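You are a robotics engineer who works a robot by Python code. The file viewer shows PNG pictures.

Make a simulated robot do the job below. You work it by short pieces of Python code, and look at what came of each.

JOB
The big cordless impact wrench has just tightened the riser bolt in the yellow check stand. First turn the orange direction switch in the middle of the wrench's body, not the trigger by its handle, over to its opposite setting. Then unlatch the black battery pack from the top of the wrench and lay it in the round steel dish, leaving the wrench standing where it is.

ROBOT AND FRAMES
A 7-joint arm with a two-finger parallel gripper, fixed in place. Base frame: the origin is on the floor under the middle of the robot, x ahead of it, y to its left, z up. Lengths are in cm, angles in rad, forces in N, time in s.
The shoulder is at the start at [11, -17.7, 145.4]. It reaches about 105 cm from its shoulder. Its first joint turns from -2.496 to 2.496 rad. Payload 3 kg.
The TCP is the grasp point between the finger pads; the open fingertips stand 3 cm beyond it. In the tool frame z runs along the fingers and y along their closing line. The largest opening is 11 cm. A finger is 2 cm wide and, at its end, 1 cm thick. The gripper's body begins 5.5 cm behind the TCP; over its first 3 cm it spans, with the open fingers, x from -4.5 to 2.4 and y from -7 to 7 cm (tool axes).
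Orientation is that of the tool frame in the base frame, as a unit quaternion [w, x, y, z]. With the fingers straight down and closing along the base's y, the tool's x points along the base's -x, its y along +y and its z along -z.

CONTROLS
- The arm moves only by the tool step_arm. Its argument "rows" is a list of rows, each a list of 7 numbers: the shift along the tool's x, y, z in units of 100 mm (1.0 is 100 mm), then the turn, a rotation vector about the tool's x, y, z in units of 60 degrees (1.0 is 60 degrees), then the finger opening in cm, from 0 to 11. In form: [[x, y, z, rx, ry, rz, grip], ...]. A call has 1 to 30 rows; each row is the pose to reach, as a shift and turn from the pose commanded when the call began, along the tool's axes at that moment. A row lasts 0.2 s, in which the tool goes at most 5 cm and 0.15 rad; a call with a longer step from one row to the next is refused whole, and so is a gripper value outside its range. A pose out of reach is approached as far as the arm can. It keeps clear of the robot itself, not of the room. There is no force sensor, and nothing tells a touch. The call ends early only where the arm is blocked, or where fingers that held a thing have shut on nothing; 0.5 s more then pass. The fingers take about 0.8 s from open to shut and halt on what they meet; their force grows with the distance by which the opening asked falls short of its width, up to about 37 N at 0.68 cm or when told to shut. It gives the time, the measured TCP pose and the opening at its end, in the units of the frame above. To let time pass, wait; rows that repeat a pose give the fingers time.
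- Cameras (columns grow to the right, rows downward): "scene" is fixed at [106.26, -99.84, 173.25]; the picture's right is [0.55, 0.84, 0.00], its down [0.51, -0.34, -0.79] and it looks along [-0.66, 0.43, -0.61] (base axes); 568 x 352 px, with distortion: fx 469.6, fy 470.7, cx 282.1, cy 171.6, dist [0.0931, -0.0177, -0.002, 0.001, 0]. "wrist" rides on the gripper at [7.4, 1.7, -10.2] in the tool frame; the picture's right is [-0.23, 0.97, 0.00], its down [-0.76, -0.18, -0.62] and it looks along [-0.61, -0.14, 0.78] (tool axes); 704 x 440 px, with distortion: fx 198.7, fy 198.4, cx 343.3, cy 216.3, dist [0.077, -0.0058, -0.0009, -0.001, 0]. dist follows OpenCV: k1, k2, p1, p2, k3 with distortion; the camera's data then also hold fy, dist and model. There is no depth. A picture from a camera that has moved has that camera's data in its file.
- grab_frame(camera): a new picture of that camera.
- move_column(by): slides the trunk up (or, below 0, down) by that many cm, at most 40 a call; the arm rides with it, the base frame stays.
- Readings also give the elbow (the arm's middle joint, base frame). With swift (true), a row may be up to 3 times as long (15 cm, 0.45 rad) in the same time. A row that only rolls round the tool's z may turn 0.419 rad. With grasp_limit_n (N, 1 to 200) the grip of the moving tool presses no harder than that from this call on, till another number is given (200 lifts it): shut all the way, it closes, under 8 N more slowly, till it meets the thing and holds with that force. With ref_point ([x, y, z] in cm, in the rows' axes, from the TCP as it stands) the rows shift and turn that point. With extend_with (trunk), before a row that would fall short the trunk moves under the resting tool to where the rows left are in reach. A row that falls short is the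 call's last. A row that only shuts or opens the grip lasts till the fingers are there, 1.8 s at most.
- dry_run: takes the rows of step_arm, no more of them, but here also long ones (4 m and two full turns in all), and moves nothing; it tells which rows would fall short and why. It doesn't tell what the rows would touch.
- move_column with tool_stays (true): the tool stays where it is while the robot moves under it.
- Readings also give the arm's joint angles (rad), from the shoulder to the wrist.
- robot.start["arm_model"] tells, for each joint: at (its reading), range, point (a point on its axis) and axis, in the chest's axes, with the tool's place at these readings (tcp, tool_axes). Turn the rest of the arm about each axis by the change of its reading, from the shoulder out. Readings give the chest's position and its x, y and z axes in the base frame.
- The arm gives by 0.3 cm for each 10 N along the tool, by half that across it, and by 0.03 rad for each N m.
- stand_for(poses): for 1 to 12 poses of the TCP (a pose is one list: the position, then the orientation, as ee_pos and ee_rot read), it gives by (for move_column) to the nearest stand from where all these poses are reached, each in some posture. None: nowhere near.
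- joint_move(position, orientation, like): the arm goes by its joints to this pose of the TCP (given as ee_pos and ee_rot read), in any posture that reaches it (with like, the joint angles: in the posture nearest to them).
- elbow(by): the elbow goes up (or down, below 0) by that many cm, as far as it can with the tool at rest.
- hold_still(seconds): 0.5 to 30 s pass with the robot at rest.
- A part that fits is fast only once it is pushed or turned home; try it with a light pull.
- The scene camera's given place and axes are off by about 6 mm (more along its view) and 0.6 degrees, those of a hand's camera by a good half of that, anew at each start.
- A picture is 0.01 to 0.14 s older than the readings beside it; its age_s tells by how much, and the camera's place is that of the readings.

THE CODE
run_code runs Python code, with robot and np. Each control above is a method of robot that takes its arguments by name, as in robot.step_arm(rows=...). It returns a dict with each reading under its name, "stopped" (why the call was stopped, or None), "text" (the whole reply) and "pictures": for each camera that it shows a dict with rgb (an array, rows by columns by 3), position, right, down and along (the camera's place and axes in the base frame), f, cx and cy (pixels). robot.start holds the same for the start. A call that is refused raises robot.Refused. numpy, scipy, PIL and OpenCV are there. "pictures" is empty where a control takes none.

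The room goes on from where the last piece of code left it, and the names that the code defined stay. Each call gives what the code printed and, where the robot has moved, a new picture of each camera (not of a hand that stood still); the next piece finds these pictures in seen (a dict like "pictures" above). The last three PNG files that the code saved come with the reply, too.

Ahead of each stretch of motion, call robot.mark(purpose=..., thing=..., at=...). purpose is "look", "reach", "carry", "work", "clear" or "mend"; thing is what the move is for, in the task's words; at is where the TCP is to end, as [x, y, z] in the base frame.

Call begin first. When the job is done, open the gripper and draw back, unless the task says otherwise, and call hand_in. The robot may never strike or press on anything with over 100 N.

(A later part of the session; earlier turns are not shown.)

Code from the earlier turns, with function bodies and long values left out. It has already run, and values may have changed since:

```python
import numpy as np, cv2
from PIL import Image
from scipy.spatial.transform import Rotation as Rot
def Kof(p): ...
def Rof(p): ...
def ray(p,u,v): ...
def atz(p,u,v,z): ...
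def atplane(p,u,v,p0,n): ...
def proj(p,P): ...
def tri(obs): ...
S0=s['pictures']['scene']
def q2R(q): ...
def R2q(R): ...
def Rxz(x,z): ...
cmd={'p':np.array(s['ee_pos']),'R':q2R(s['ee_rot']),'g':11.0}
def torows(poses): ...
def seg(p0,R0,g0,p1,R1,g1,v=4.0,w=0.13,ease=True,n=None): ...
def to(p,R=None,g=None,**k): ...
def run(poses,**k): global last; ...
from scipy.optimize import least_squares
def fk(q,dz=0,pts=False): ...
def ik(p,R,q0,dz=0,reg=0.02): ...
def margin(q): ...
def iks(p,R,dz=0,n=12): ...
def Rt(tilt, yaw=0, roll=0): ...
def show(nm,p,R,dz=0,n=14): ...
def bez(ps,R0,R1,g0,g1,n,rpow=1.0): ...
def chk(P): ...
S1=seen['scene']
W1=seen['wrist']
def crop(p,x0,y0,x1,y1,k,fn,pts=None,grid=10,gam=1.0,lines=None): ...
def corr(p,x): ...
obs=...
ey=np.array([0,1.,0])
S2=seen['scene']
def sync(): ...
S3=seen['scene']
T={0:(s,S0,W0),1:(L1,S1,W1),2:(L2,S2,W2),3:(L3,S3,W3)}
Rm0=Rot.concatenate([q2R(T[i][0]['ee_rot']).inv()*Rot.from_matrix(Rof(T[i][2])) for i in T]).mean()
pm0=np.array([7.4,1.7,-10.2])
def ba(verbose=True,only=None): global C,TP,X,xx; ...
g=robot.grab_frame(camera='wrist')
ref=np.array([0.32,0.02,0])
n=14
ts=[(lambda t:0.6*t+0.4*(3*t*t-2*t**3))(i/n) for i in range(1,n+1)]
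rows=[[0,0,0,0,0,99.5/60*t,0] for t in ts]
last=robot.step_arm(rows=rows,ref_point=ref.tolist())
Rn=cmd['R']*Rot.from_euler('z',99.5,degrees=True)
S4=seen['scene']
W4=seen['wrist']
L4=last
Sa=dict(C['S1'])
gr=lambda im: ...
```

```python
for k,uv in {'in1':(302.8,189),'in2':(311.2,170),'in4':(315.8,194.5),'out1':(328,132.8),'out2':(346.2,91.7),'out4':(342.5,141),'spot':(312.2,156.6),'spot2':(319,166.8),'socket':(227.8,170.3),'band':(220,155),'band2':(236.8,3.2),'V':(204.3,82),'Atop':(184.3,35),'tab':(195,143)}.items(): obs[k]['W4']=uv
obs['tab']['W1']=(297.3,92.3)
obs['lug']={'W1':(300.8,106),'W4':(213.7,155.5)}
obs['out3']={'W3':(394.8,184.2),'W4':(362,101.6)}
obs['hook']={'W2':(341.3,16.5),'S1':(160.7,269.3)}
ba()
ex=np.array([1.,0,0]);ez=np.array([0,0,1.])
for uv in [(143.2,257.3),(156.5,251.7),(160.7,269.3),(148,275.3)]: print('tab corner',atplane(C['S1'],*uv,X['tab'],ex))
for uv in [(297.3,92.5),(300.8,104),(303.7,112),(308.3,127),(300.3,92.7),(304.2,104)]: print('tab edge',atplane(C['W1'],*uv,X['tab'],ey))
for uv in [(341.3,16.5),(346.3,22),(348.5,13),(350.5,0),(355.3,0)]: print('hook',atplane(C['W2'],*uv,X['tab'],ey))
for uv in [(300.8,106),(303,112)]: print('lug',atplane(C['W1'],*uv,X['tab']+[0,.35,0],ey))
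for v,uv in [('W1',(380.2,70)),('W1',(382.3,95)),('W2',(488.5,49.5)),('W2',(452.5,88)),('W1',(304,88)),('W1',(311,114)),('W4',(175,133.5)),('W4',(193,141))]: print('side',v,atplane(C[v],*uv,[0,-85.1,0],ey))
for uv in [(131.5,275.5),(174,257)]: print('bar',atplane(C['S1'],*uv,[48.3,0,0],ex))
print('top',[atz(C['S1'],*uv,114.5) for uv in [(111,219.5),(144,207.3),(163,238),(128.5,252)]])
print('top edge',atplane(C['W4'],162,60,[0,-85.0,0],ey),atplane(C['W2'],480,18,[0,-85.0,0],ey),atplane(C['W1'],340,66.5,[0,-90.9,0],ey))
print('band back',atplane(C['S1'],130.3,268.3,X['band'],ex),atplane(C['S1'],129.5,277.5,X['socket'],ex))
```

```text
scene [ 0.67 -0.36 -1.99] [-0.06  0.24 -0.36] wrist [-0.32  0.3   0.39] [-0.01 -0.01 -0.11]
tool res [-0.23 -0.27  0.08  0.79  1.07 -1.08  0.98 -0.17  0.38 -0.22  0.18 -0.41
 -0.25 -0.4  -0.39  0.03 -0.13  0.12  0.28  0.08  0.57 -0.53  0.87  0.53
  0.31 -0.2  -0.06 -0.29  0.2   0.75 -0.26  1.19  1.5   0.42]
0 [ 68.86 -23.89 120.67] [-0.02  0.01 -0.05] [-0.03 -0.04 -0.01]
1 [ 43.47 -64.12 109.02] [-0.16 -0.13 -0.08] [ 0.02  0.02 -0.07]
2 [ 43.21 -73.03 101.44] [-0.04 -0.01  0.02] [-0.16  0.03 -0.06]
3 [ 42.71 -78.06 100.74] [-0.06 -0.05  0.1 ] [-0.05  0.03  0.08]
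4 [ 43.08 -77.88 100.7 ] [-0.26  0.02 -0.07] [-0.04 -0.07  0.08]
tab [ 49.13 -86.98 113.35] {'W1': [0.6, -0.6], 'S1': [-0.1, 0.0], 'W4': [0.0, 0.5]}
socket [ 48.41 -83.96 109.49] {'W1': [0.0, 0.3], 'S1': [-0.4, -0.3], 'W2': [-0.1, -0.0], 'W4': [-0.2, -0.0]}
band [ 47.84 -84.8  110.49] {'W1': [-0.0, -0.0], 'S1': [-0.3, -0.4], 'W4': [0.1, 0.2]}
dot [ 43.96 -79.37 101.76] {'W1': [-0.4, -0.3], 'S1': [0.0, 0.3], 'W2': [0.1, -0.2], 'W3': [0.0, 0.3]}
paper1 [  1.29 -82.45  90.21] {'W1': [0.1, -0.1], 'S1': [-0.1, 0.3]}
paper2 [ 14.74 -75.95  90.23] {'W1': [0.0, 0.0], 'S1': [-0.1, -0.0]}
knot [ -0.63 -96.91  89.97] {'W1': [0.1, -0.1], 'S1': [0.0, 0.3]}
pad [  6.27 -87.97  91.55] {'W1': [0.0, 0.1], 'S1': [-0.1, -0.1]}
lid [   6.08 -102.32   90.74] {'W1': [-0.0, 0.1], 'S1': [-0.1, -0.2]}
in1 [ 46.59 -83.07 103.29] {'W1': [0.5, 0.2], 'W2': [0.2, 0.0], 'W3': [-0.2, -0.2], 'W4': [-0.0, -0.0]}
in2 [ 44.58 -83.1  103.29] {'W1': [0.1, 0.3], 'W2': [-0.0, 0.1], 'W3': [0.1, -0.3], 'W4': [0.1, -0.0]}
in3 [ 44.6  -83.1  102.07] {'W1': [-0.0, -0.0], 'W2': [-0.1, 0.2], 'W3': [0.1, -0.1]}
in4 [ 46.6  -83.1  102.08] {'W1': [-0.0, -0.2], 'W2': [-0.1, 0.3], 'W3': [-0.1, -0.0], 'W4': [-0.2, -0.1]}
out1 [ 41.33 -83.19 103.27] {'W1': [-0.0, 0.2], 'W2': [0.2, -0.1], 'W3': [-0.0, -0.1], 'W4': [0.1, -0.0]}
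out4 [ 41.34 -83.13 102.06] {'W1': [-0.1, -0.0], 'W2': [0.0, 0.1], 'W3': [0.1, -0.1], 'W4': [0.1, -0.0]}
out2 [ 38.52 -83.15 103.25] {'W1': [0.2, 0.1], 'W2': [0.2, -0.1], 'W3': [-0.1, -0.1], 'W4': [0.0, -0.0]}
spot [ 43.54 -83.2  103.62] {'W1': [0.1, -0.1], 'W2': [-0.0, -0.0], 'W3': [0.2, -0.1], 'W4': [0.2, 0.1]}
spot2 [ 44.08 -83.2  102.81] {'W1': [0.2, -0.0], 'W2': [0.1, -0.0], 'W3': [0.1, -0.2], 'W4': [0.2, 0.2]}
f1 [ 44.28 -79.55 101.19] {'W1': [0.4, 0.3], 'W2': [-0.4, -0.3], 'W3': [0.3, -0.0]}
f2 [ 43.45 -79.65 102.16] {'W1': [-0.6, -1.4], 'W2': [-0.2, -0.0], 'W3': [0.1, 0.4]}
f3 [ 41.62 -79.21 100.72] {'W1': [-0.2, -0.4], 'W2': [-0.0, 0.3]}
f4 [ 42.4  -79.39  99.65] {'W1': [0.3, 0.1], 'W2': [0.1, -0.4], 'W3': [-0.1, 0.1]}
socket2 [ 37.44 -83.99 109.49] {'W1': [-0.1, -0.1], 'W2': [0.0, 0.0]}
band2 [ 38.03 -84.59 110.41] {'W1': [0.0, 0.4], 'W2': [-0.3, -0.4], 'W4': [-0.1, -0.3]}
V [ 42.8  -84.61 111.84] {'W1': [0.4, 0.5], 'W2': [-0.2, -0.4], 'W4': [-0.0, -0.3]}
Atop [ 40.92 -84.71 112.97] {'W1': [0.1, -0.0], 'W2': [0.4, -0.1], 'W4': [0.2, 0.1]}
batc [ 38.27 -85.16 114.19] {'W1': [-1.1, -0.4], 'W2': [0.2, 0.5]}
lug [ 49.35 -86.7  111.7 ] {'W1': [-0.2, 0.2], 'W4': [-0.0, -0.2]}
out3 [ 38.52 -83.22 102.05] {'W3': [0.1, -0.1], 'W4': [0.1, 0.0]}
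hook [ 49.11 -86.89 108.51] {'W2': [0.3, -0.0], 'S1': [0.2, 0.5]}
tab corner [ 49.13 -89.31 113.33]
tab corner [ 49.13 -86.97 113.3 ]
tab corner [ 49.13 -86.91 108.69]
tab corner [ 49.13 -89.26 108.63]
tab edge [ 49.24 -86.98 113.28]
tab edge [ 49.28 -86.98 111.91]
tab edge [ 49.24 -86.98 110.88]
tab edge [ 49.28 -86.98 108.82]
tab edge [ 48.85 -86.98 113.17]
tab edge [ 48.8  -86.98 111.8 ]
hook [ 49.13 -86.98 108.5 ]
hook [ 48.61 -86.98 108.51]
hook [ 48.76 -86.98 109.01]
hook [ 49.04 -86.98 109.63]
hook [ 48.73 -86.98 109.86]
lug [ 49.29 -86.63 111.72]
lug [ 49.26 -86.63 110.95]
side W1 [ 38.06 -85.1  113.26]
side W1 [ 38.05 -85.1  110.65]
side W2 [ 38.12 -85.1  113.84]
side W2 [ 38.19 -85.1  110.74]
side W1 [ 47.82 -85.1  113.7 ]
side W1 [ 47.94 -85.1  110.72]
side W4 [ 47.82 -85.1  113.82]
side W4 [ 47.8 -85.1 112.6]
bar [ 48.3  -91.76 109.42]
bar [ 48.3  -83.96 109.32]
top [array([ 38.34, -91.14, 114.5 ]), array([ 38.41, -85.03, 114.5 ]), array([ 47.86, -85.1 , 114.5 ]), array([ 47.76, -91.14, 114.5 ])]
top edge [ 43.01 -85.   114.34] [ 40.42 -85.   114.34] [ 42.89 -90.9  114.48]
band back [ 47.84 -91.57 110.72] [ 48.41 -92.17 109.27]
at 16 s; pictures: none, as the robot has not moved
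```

```python
# dish from the scene picture
rim=[(56.3,171),(60,163.5),(70,156),(83,152),(95,150.5),(106,152),(113,157),(114.7,162),(112,169),(102,177.3),(90,182),(79,183.5),(67,182),(59,177.5)]
rimW=[(650.5,122),(655,116.5),(670,109.5),(690,105),(703,103),(655,127),(670,132.5),(690,136.5),(703,137.5)]
def fr(x):
    return [np.linalg.norm(atz(C['S1'],*uv,x[2])[:2]-x[:2])-x[3] for uv in rim]+[np.linalg.norm(atz(C['W1'],*uv,x[2])[:2]-x[:2])-x[3] for uv in rimW]
r=least_squares(fr,[-15,-87,93,7.5]);print('rim',r.x,r.fun);DISH=r.x
print('floor centre',[atz(C['S1'],88.7,174.7,z) for z in (90,90.3,90.6,91)])
Atool=np.array([-1,-5.5,3.])
def poseA(A,phi,tilt=30):
    R=Rot.from_euler('y',phi,degrees=True)*Rt(tilt);return np.array(A)-R.apply(Atool),R
p,R=poseA([49.9,-88.7,112.9],13);print(p,'B',p+R.apply([-1,5.5,3]))
cmd['p']=np.array([43.25,-78.05,100.7]);cmd['g']=0
from scipy.interpolate import PchipInterpolator as PC
from scipy.spatial.transform import Slerp
def path(keys):
    # keys: (row index, p, R, g); starts from cmd
    ks=[(0,cmd['p'],cmd['R'],cmd['g'])]+keys;t=[k[0] for k in ks]
    fp=PC(t,np.array([k[1] for k in ks],float));fg=PC(t,[k[3] for k in ks])
    fr=PC(t,np.array([(cmd['R'].inv()*k[2]).as_rotvec() for k in ks]))
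    return [(fp(i),cmd['R']*Rot.from_rotvec(fr(i)),float(np.clip(fg(i),0,11))) for i in range(1,t[-1]+1)]
cmd['g']=3.5
sl=Slerp([0,1],Rot.concatenate([cmd['R'],R]))
PP=[(cmd['p'],cmd['R'],3.5)]+path([(2,cmd['p']+[0,3.2,0],cmd['R'],5),(4,[43.4,-74,104.5],sl(.2),8),(7,[43.9,-76,113],sl(.56),11),(10,[44.7,-82.5,118.6],sl(.92),11),(12,p+[0,0.2,2.0],R,11),(14,p+[0,0,0.4],R,11),(15,p,R,11)])
print(chk(PP))
boxes=[((38.0,-91.5,107.5),(47.9,-84.7,114.5)),((47.8,-89.7,108.4),(49.3,-86.6,113.4)),((37.2,-93.2,95),(48.7,-83.1,109.5)),((41.4,-83.1,99.3),(44.5,-79.2,102.5))]
def clear(p,R,g):
    pts=[[x,sg*(g/2+y),z] for x in(-1,0,1) for sg in(-1,1) for y in (0,1) for z in np.linspace(-5.5,3,9)]+[[x,y,-5.5] for x in(-4.5,2.4) for y in np.linspace(-7,7,8)]
    w=p+R.apply(pts);return [round(float(np.linalg.norm(np.maximum(np.maximum(np.array(a)-w,w-np.array(b)),0),axis=1).min()),2) for a,b in boxes]
for q in PP: print(q[0],round(q[2],1),clear(*q))
pg,Rg=poseA([48.85,-88.8,112.1],0)
ex_=[(pg,Rg,11),(pg+[0,0,6],Rg,11),(np.array([15,-86,116]),Rt(30,-12),11),(np.array([DISH[0],DISH[1]+1.3,106]),Rt(30,-25),11),(np.array([DISH[0],DISH[1]+1.3,96.5]),Rt(30,-25),11)]
print(robot.dry_run(rows=torows(PP+ex_))['text'])
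```

```text
rim [-10.04 -87.13  94.03   7.53] [ 0.01  0.01  0.11 -0.13  0.01  0.12 -0.02 -0.05 -0.08  0.01  0.1   0.06
 -0.06 -0.08  0.03 -0.1   0.02  0.01 -0.01  0.04  0.03  0.07 -0.12]
floor centre [array([-11.51, -87.01,  90.  ]), array([-11.08, -87.06,  90.3 ]), array([-10.66, -87.1 ,  90.6 ]), array([-10.1 , -87.16,  91.  ])]
[ 45.07 -86.6  116.44] B [ 39.18 -88.7  115.37]
(np.float64(3.3), 0.161)
[ 43.25 -78.05 100.7 ] 3.5 [5.45, 8.24, 2.04, 0.0]
[ 43.25 -76.07 100.7 ] 4.1 [6.81, 9.5, 4.02, 0.14]
[ 43.25 -74.85 100.7 ] 5.0 [7.68, 10.25, 5.24, 1.4]
[ 43.3  -74.26 102.04] 6.4 [7.56, 9.88, 5.73, 2.05]
[ 43.4 -74.  104.5] 8.0 [7.38, 9.34, 5.78, 2.56]
[ 43.53 -74.29 107.2 ] 9.3 [6.93, 8.83, 5.4, 2.94]
[ 43.7  -75.03 110.29] 10.5 [6.15, 7.97, 5.13, 5.07]
[ 43.9 -76.  113. ] 11.0 [5.25, 7.11, 4.81, 7.82]
[ 44.15 -77.68 115.45] 11.0 [4.07, 5.95, 4.7, 10.7]
[ 44.44 -80.13 117.65] 11.0 [2.78, 4.38, 5.86, 13.46]
[ 44.7 -82.5 118.6] 11.0 [2.16, 2.86, 6.17, 14.2]
[ 44.94 -84.91 118.56] 11.0 [2.07, 1.86, 5.79, 14.32]
[ 45.07 -86.4  118.44] 11.0 [2.04, 1.62, 5.53, 14.52]
[ 45.07 -86.55 117.74] 11.0 [2.0, 0.99, 4.84, 13.83]
[ 45.07 -86.6  116.84] 11.0 [1.27, 0.6, 3.98, 12.96]
[ 45.07 -86.6  116.44] 11.0 [0.87, 0.6, 3.61, 12.57]
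every row is in reach
at 16 s; pictures: scene, wrist
```

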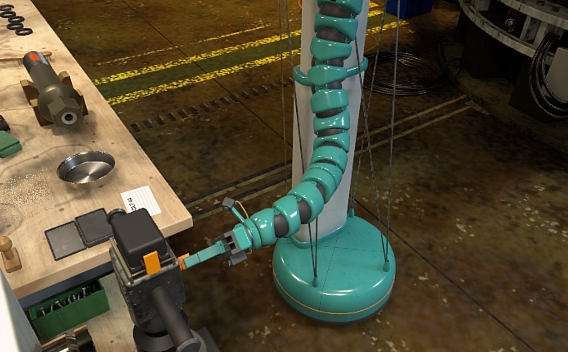

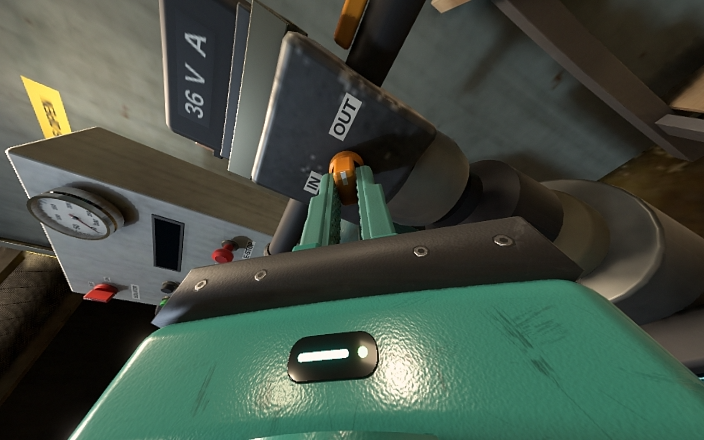

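```python
pb=cmd['p']+[0,3.6,0]
robot.mark(purpose='clear',thing='orange direction switch',at=pb.tolist())
run([(cmd['p'],cmd['R'],3.5)]+to(pb,g=6,v=2.5))
```

```text
time_s: 17.8
ee_pos: [42.99, -74.53, 100.46]
ee_rot: [-0.246, -0.244, 0.664, -0.662]
gripper_width: 6.01
joint angles: [1.103, 0.103, -0.274, 0.34, -1.909, -0.197, -0.932]
elbow: [32.61, -31.57, 98.62]
joints allow a turn about the tool's z of: [4.014, -2.443]
trunk travel left (down, up): [-76.1, 12.9]
chest position: [0.24, -0.22, 137.03]
chest axes: [[1.0, 0.0001, -0.0011], [-0.0001, 1.0, 0.0023], [0.0011, -0.0023, 1.0]]
err [-0.26 -0.08 -0.24] [0.23 0.07 0.09]
at 18 s; pictures: scene, wrist
```

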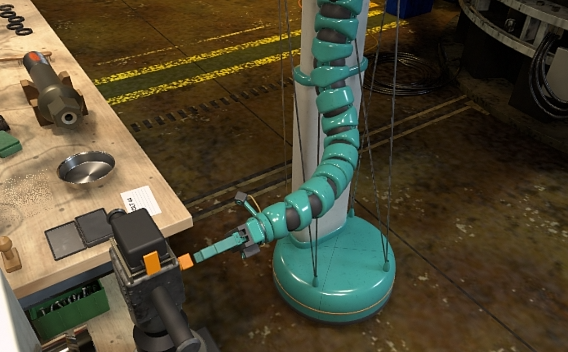

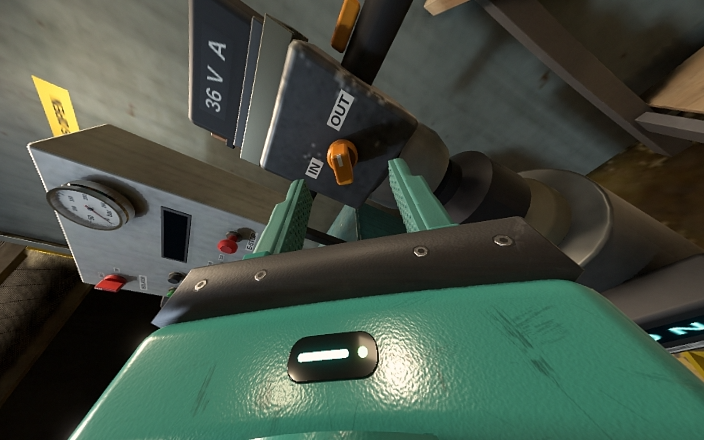

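```python
S5=seen['scene'];W5=seen['wrist'];L5=last
def wcam(W,L):
    R=Rot.concatenate([q2R(L['ee_rot']),Rot.from_matrix(Rof(W))*Rm0.inv()]).mean();p=0.55*np.array(L['ee_pos'])+0.45*(W['position']-R.apply(pm0))
    w=dict(W);w['position']=p+R.apply(pm0+Rm0.apply(xx[6:9]));w['right'],w['down'],w['along']=(R*Rm0*Rot.from_rotvec(xx[9:12])).as_matrix().T
    return w,p,R
c5,p5,R5=wcam(W5,L5);print(p5)
ax=np.array([42.95,-79.4,100.93])
def finrect(a):
    a=np.radians(a);u=np.array([-np.sin(a),0,np.cos(a)]);v=np.cross(ey,u);c=[ax+1.25*i*u+0.63*j*v for i,j in[(1,1),(1,-1),(-1,-1),(-1,1)]];return list(zip(c,c[1:]+c[:1]))
crop(c5,295,85,385,200,10,'a.png',pts=[X[k] for k in X if k[0] in 'io'],lines=finrect(50),gam=0.8)
cmd['p']=np.array([43.1,-74.5,100.55])
p,R=poseA([49.95,-88.7,113.0],13)
sl=Slerp([0,1],Rot.concatenate([cmd['R'],R]))
PP=path([(3,[43.4,-74,105],sl(.24),8.5),(6,[43.9,-76,113],sl(.56),11),(9,[44.7,-82.5,118.6],sl(.88),11),(11,p+[0,0.2,2.0],R,11),(13,p+[0,0,0.4],R,11),(14,p,R,11)])
print(chk(PP),np.min([clear(*q) for q in PP],0),robot.dry_run(rows=torows(PP+ex_))['text'])
```

```text
[ 42.95 -74.58 100.43]
(np.float64(3.31), 0.136) [0.97 0.65 3.72 2.22] every row is in reach
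at 18 s; pictures: scene, wrist, a.png
```

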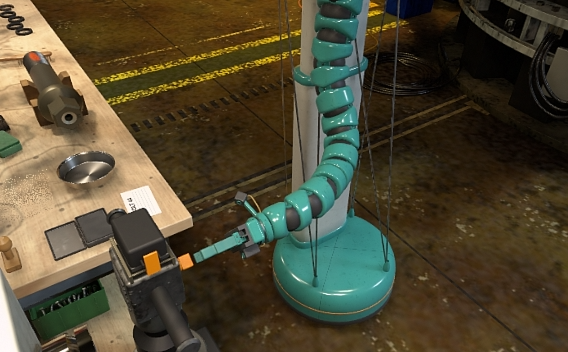

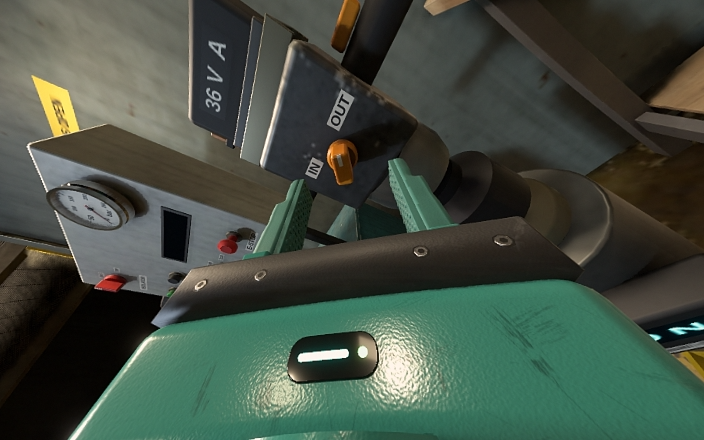

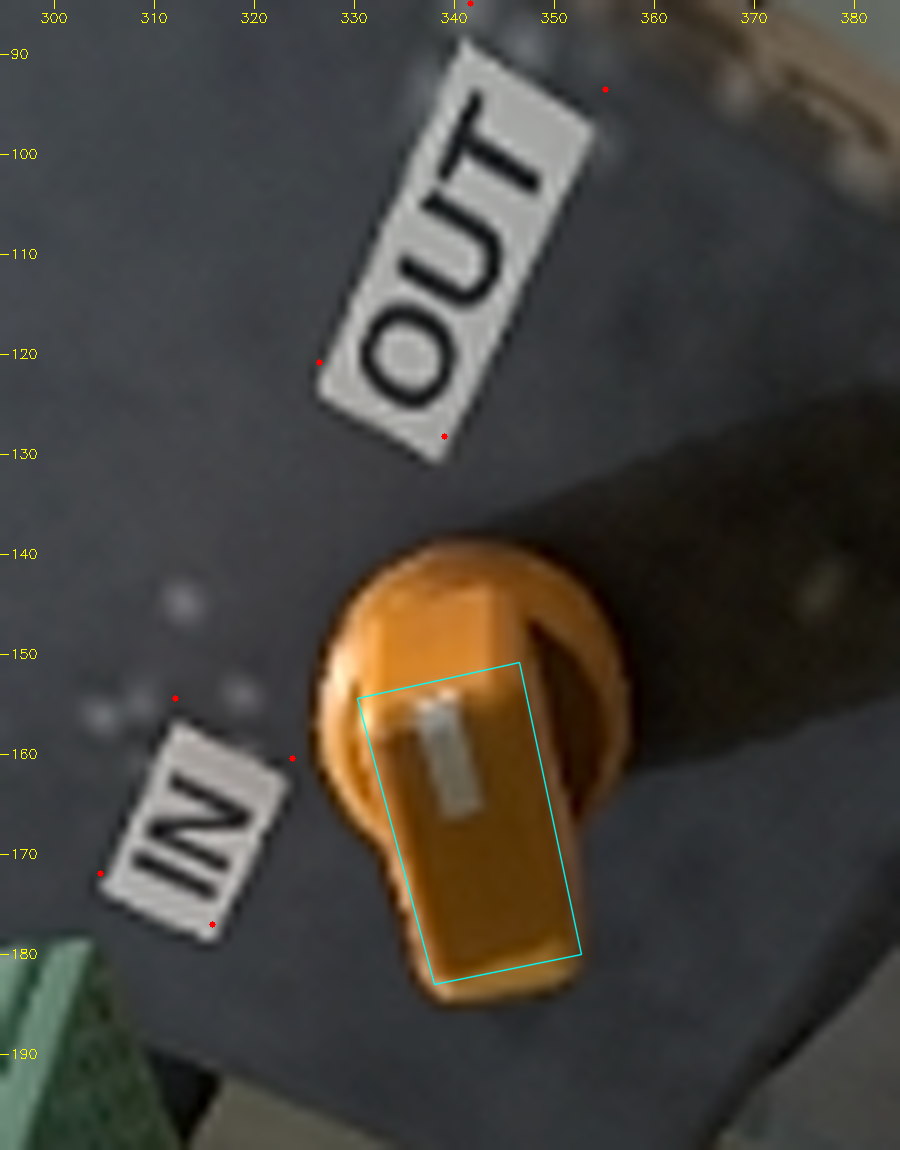

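```python
robot.mark(purpose='reach',thing='black battery pack and its latch',at=p.tolist())
run(PP)
```

```text
time_s: 21.0
ee_pos: [45.24, -86.6, 116.55]
ee_rot: [0.422, 0.648, -0.567, 0.284]
gripper_width: 10.98
joint angles: [1.527, 0.358, -0.499, 0.206, -1.243, -0.433, -2.621]
elbow: [35.83, -49.28, 120.58]
joints allow a turn about the tool's z of: [5.76, -0.698]
trunk travel left (down, up): [-76.1, 12.9]
chest position: [0.25, -0.55, 136.84]
chest axes: [[1.0, -0.0001, -0.0012], [0.0001, 1.0, 0.0032], [0.0012, -0.0032, 1.0]]
err [0.12 0.   0.01] [-0.3  -0.01  0.13]
at 21 s; pictures: scene, wrist
```

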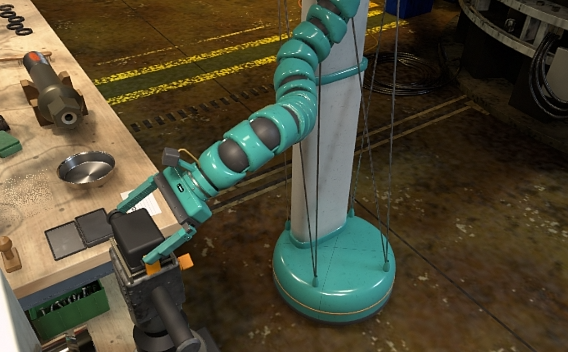

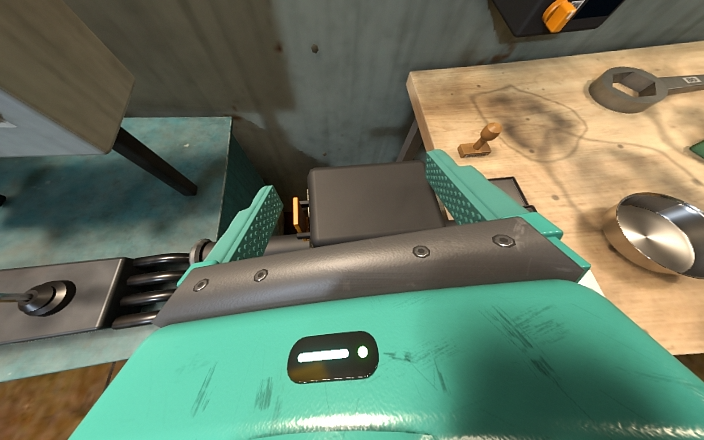

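```python
S6=seen['scene'];W6=seen['wrist'];L6=last
c6,p6,R6=wcam(W6,L6);print(p6,'A',p6+R6.apply(Atool),'B',p6+R6.apply([-1,5.5,3]))
pts=[X['tab'],X['tab']+[0,-2.35,0],X['lug'],p6+R6.apply(Atool),p6+R6.apply([-1,5.5,3]),[38.13,-91,114.0],[38.13,-86,114.0],[47.8,-91,114.0],[47.8,-86,114.0]]
crop(c6,265,160,345,260,11,'a.png',pts=pts,gam=0.7)
crop(c6,390,140,480,240,11,'b.png',pts=pts,gam=0.8)
sc=dict(C['S1']);sc['rgb']=S6['rgb'];crop(sc,100,195,200,290,11,'c.png',pts=pts,gam=0.8)
```

```text
[ 45.16 -86.67 116.53] A [ 49.99 -88.77 113.  ] B [ 39.27 -88.79 115.47]
at 21 s; pictures: a.png, b.png, c.png
```

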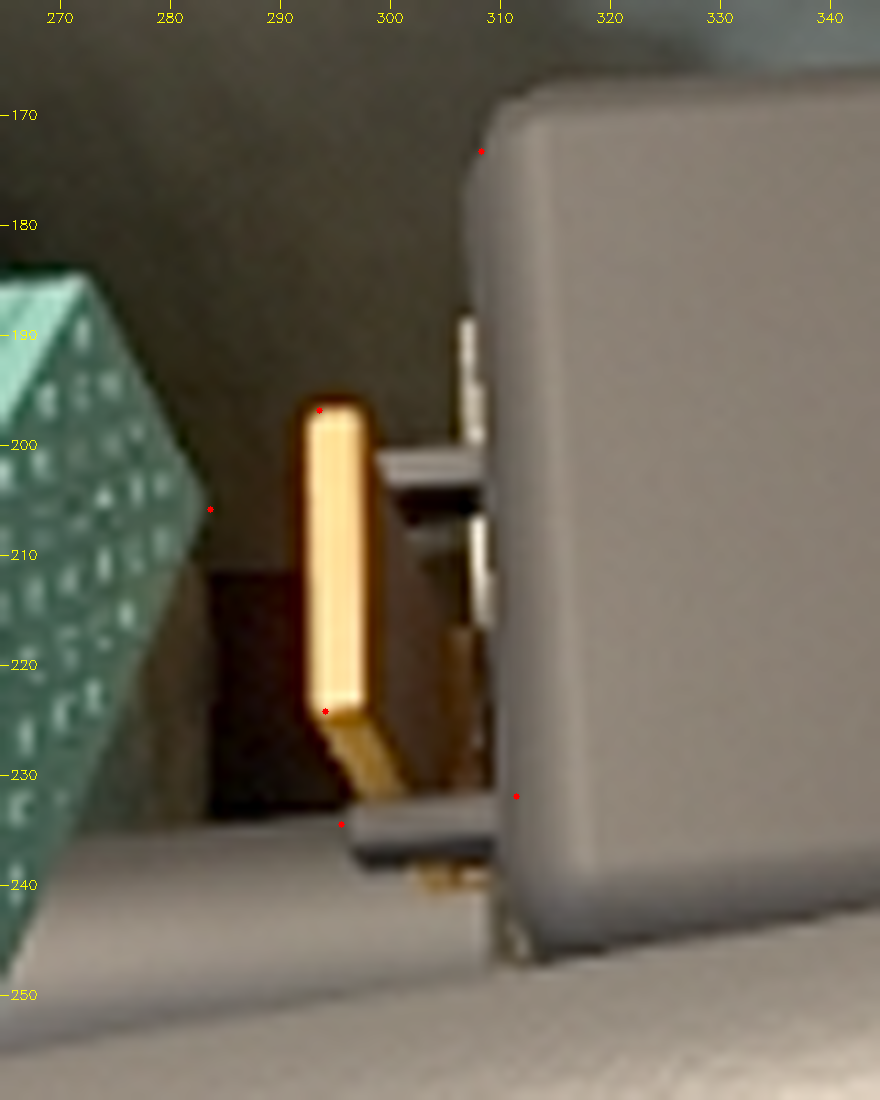

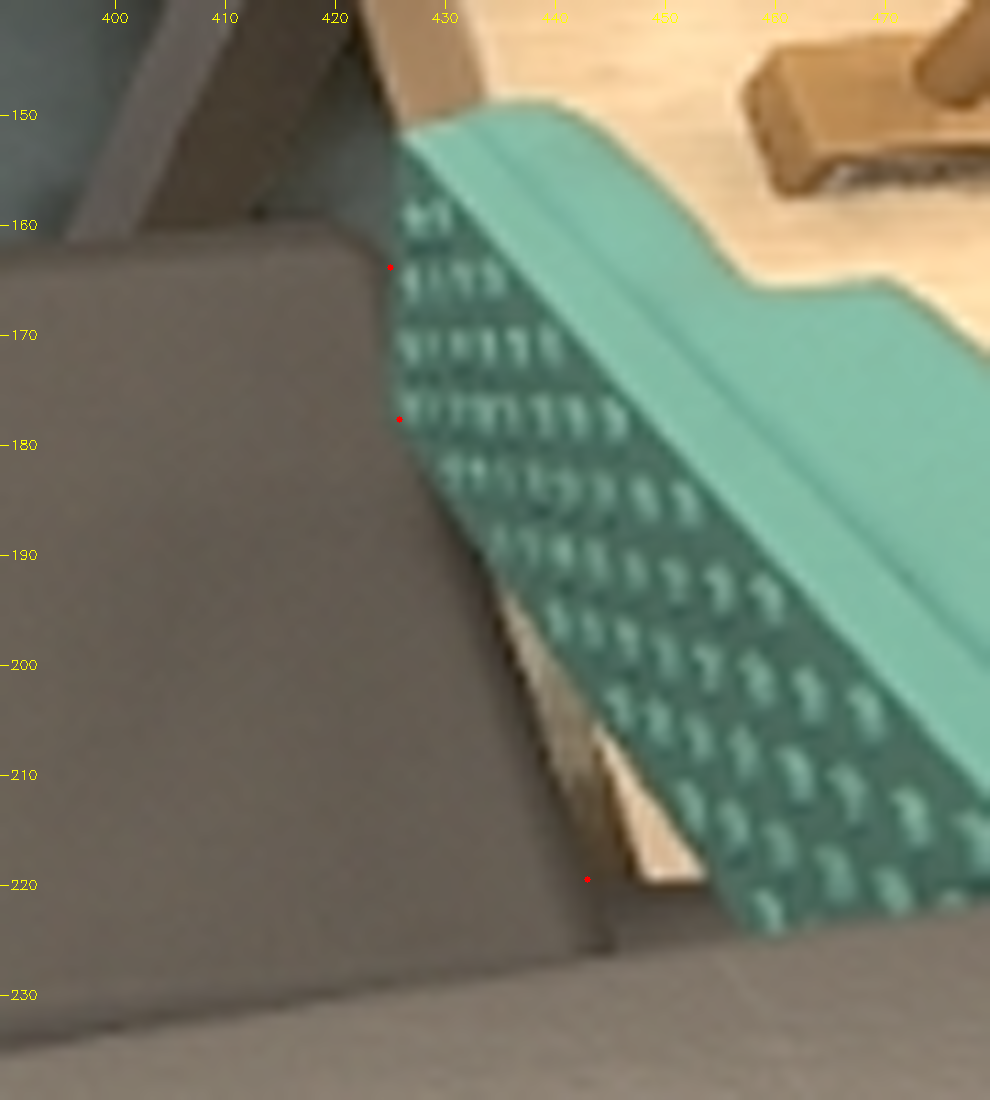

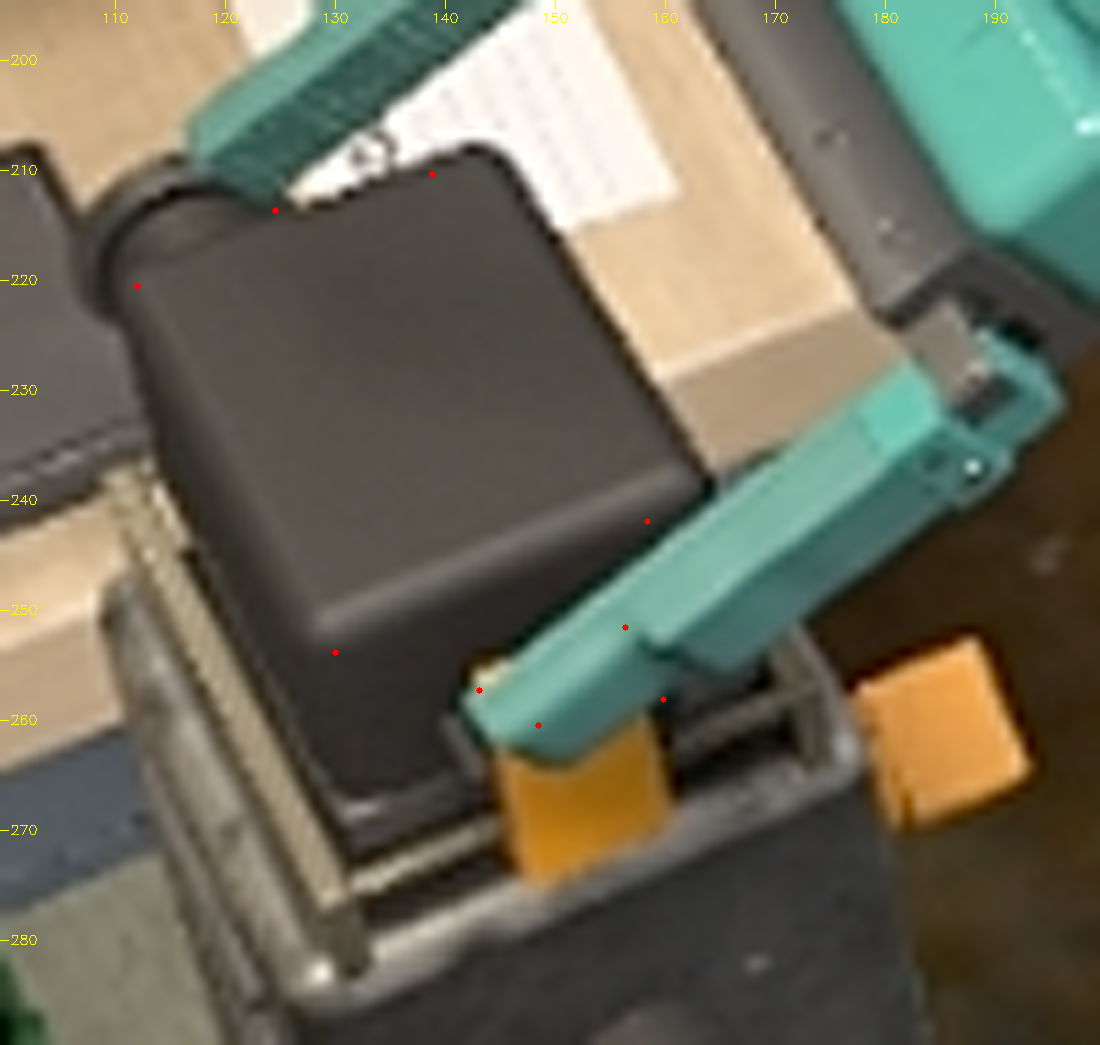

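```python
cmd['p']=np.array([45.15,-86.65,116.53])
p,R=poseA([48.8,-88.7,113.0],10.5)
robot.mark(purpose='work',thing='battery pack latch',at=p.tolist())
run(to(p,R,n=4))
```

```text
time_s: 22.3
ee_pos: [43.82, -86.42, 116.33]
ee_rot: [0.407, 0.642, -0.578, 0.297]
gripper_width: 10.99
joint angles: [1.555, 0.337, -0.518, 0.229, -1.243, -0.424, -2.67]
elbow: [35.17, -48.3, 119.75]
joints allow a turn about the tool's z of: [5.76, -0.524]
trunk travel left (down, up): [-76.1, 12.9]
chest position: [0.23, -0.53, 136.84]
chest axes: [[1.0, 0.0001, -0.0011], [-0.0001, 1.0, 0.0031], [0.0011, -0.0031, 1.0]]
err [-0.    0.18  0.  ] [ 0.03 -0.17  0.03]
at 22 s; pictures: scene, wrist
```

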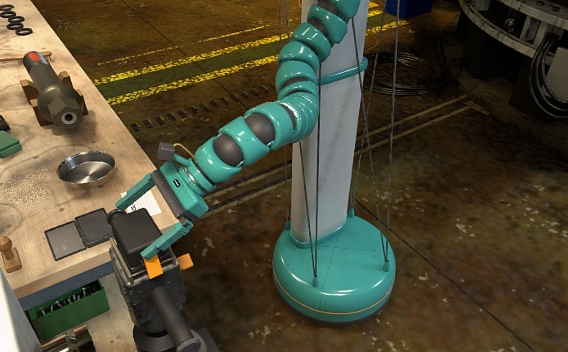

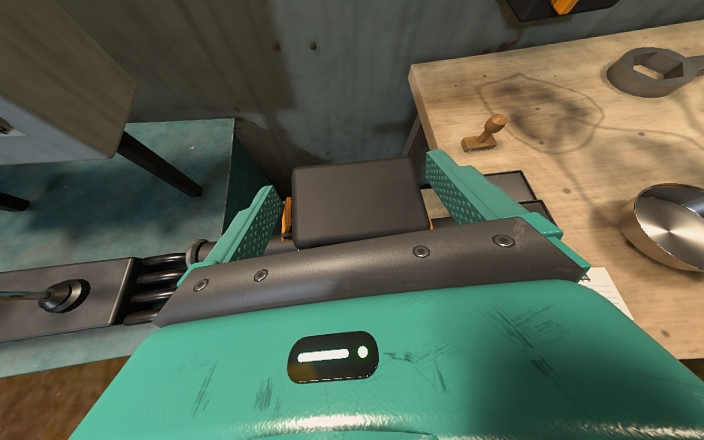

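```python
S7=seen['scene'];W7=seen['wrist'];L7=last
c7,p7,R7=wcam(W7,L7);A=p7+R7.apply(Atool);B=p7+R7.apply([-1,5.5,3]);print(p7,'A',A,'B',B)
pts=[X['tab'],X['tab']+[0,-2.35,0],X['lug'],A,B,[B[0]-0.1,B[1],114.0],[38.13,-91,114.0],[38.13,-86,114.0],[47.8,-91,114.0],[47.8,-86,114.0]]
crop(c7,255,160,335,260,11,'a.png',pts=pts,gam=0.7)
crop(c7,380,140,470,240,11,'b.png',pts=pts,gam=0.6)
sc['rgb']=S7['rgb'];crop(sc,100,195,200,290,11,'c.png',pts=pts,gam=0.8)
gr=lambda im:cv2.cvtColor(im[280:350,115:200],cv2.COLOR_RGB2GRAY).astype(np.float32)
print(cv2.phaseCorrelate(gr(S0['rgb']),gr(S7['rgb'])))
```

```text
[ 43.75 -86.48 116.29] A [ 48.74 -88.55 112.97] B [ 37.92 -88.59 114.96]
((-0.003161553949510676, 0.016101129084191257), 0.9951242167272686)
at 22 s; pictures: a.png, b.png, c.png
```

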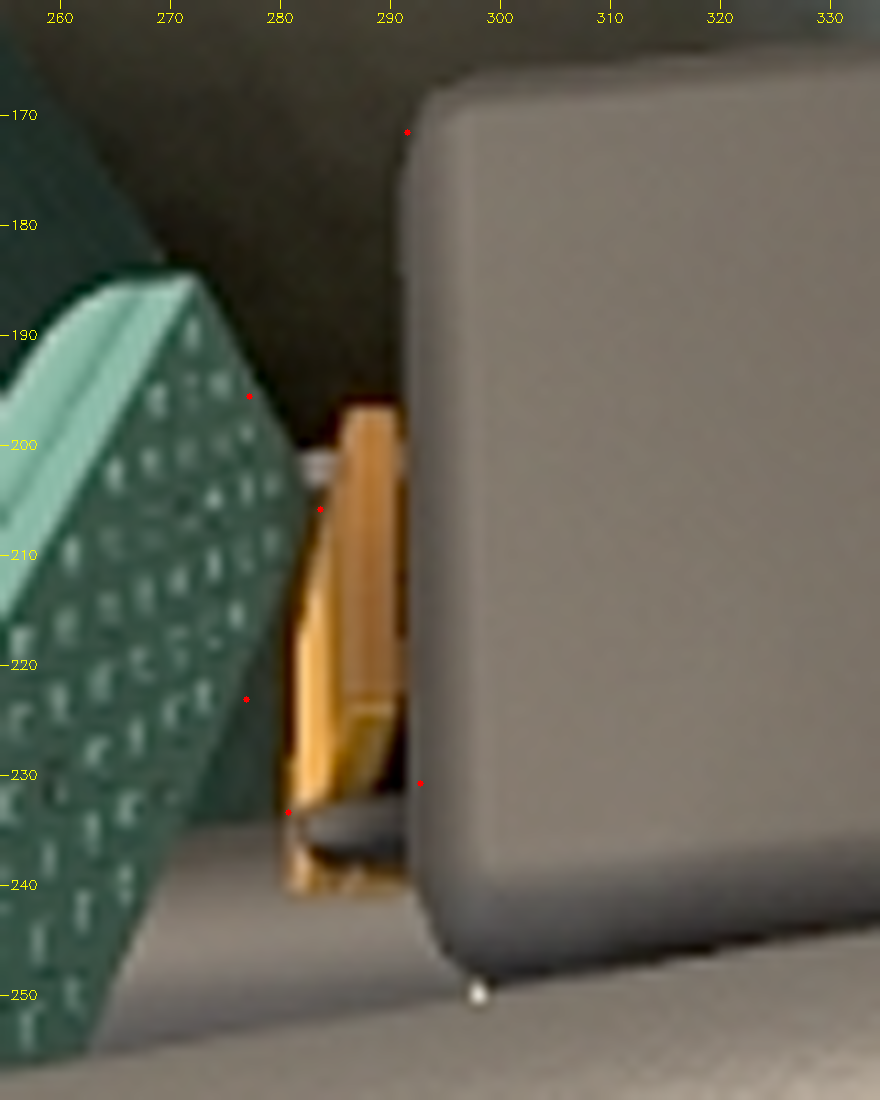

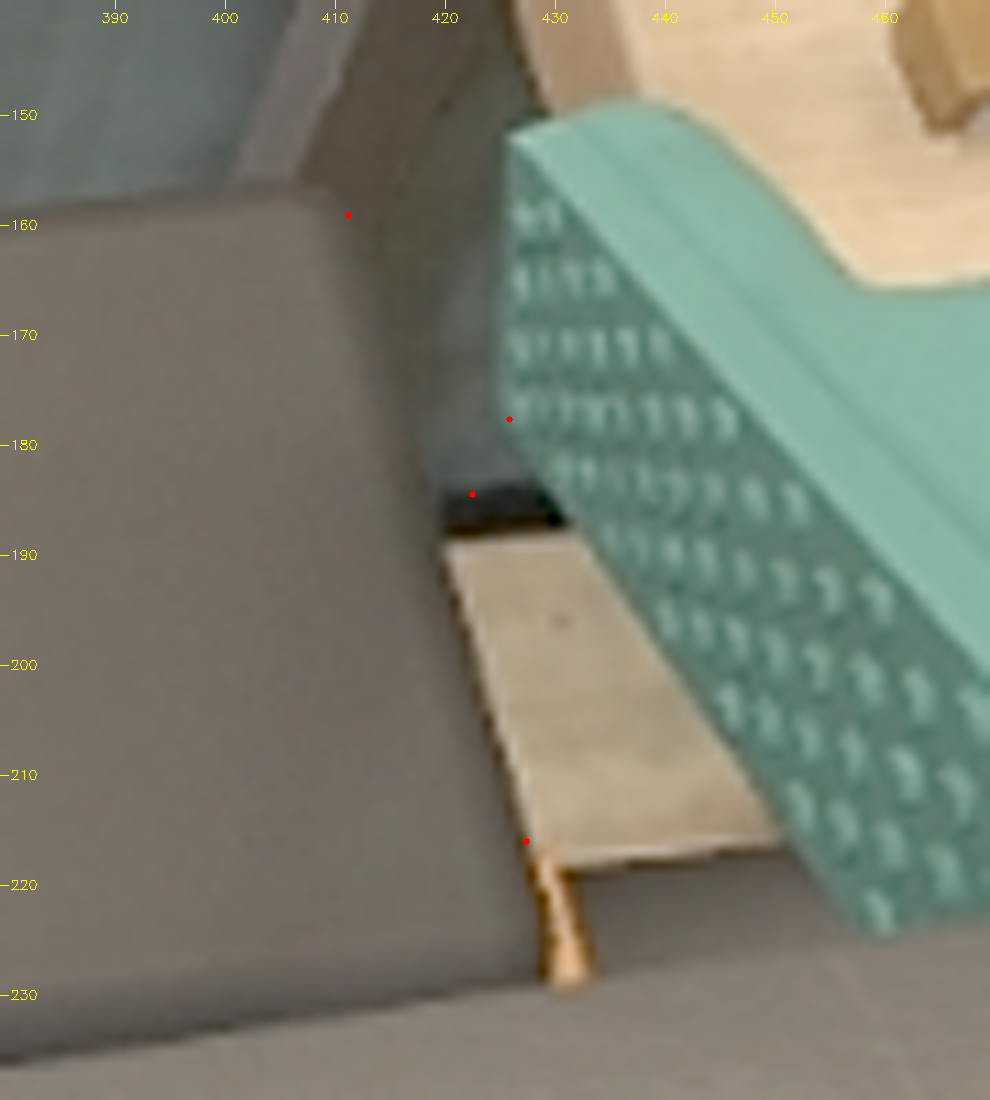

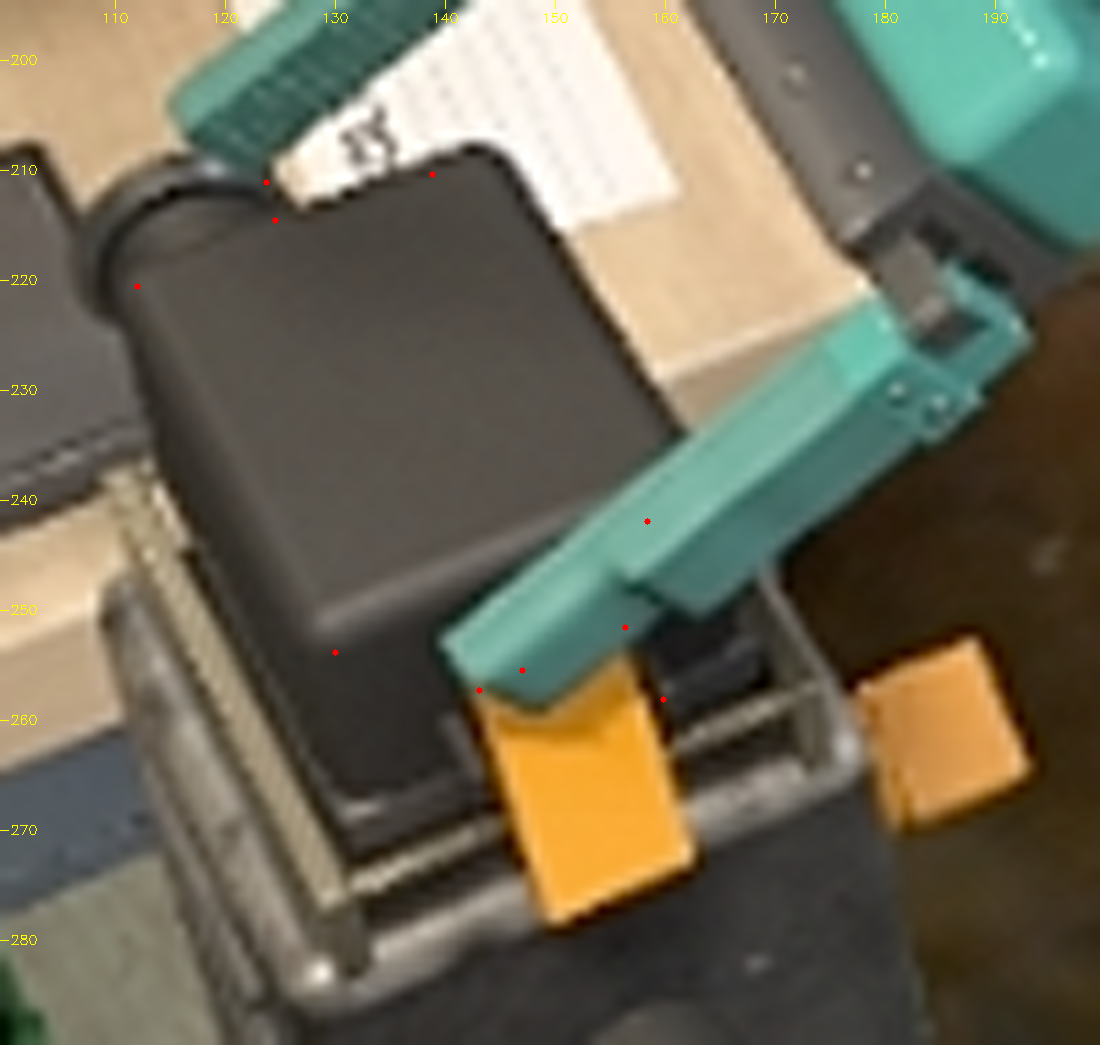

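```python
P=[(*poseA(a,ph),11) for a,ph in [([48.8,-88.7,113.0],8.8),([48.8,-88.7,113.0],6.2),([48.84,-88.65,112.9],3.4),([48.9,-88.6,112.72],0.8),([48.96,-88.52,112.52],-1.2),([48.98,-88.5,112.45],-2)]]
robot.mark(purpose='work',thing='battery pack latch',at=P[-1][0].tolist())
P+=[(P[-1][0],P[-1][1],0.0)]
run(P,grasp_limit_n=200)
```

```text
time_s: 24.9
ee_pos: [43.29, -86.32, 114.72]
ee_rot: [-0.342, -0.607, 0.619, -0.362]
gripper_width: 10.73
joint angles: [1.571, 0.297, -0.529, 0.265, -1.171, -0.394, -2.641]
elbow: [34.43, -47.52, 117.6]
joints allow a turn about the tool's z of: [5.585, -0.524]
trunk travel left (down, up): [-76.1, 12.9]
chest position: [0.01, -0.4, 136.84]
chest axes: [[1.0, -0.0001, -0.0006], [0.0001, 1.0, 0.0032], [0.0006, -0.0032, 1.0]]
err [-0.11  0.08  0.1 ] [ 0.27  0.11 -0.03]
at 25 s; pictures: scene, wrist
```

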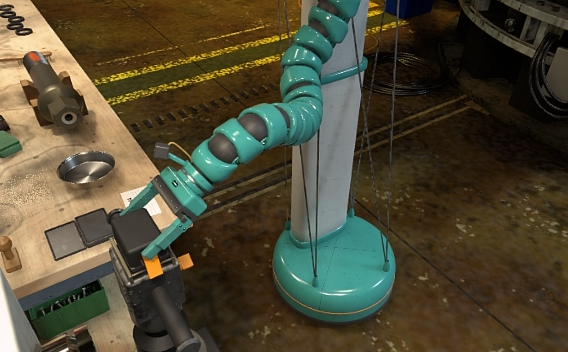

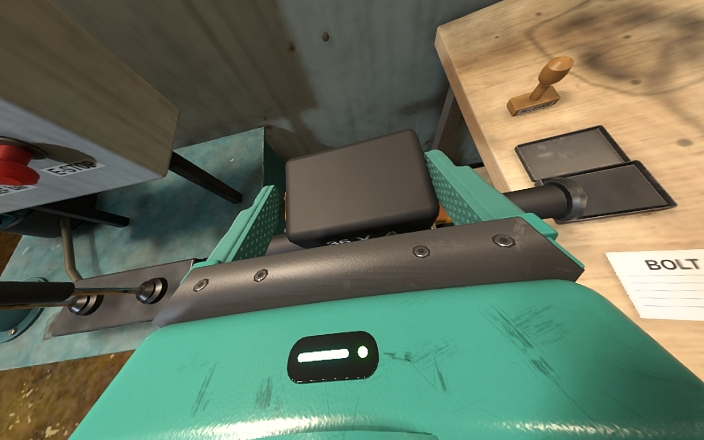

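```python
S8=seen['scene'];W8=seen['wrist'];L8=last
c8,p8,R8=wcam(W8,L8);print(p8)
crop(c8,255,115,475,260,6,'a.png',gam=0.7)
ims=[cv2.resize(S['rgb'][235:290,125:180],None,fx=9,fy=9,interpolation=cv2.INTER_CUBIC) for S in (S5,S7,S8)]
Image.fromarray(np.hstack(ims)).save('b.png')
piv=np.array([49.0,0,111.33])
for a in (0,0.2,0.3,0.4,0.5):
    r=Rot.from_euler('y',-a);q=[piv+r.apply([0.17,y,108.6-111.33]) for y in(-86.93,-89.28)];print(a,q[0],proj(C['S1'],q).ravel())
sc['rgb']=S8['rgb'];crop(sc,125,240,180,290,18,'c.png',grid=5)
```

```text
[ 43.29 -86.35 114.69]
0 [ 49.17 -86.93 108.6 ] [160.76 269.82 147.97 275.6 ]
0.2 [ 49.71 -86.93 108.69] [161.83 271.47 149.   277.3 ]
0.3 [ 49.97 -86.93 108.77] [162.32 272.12 149.46 277.97]
0.4 [ 50.22 -86.93 108.88] [162.77 272.64 149.88 278.52]
0.5 [ 50.46 -86.93 109.02] [163.18 273.02 150.25 278.93]
at 25 s; pictures: a.png, b.png, c.png
```

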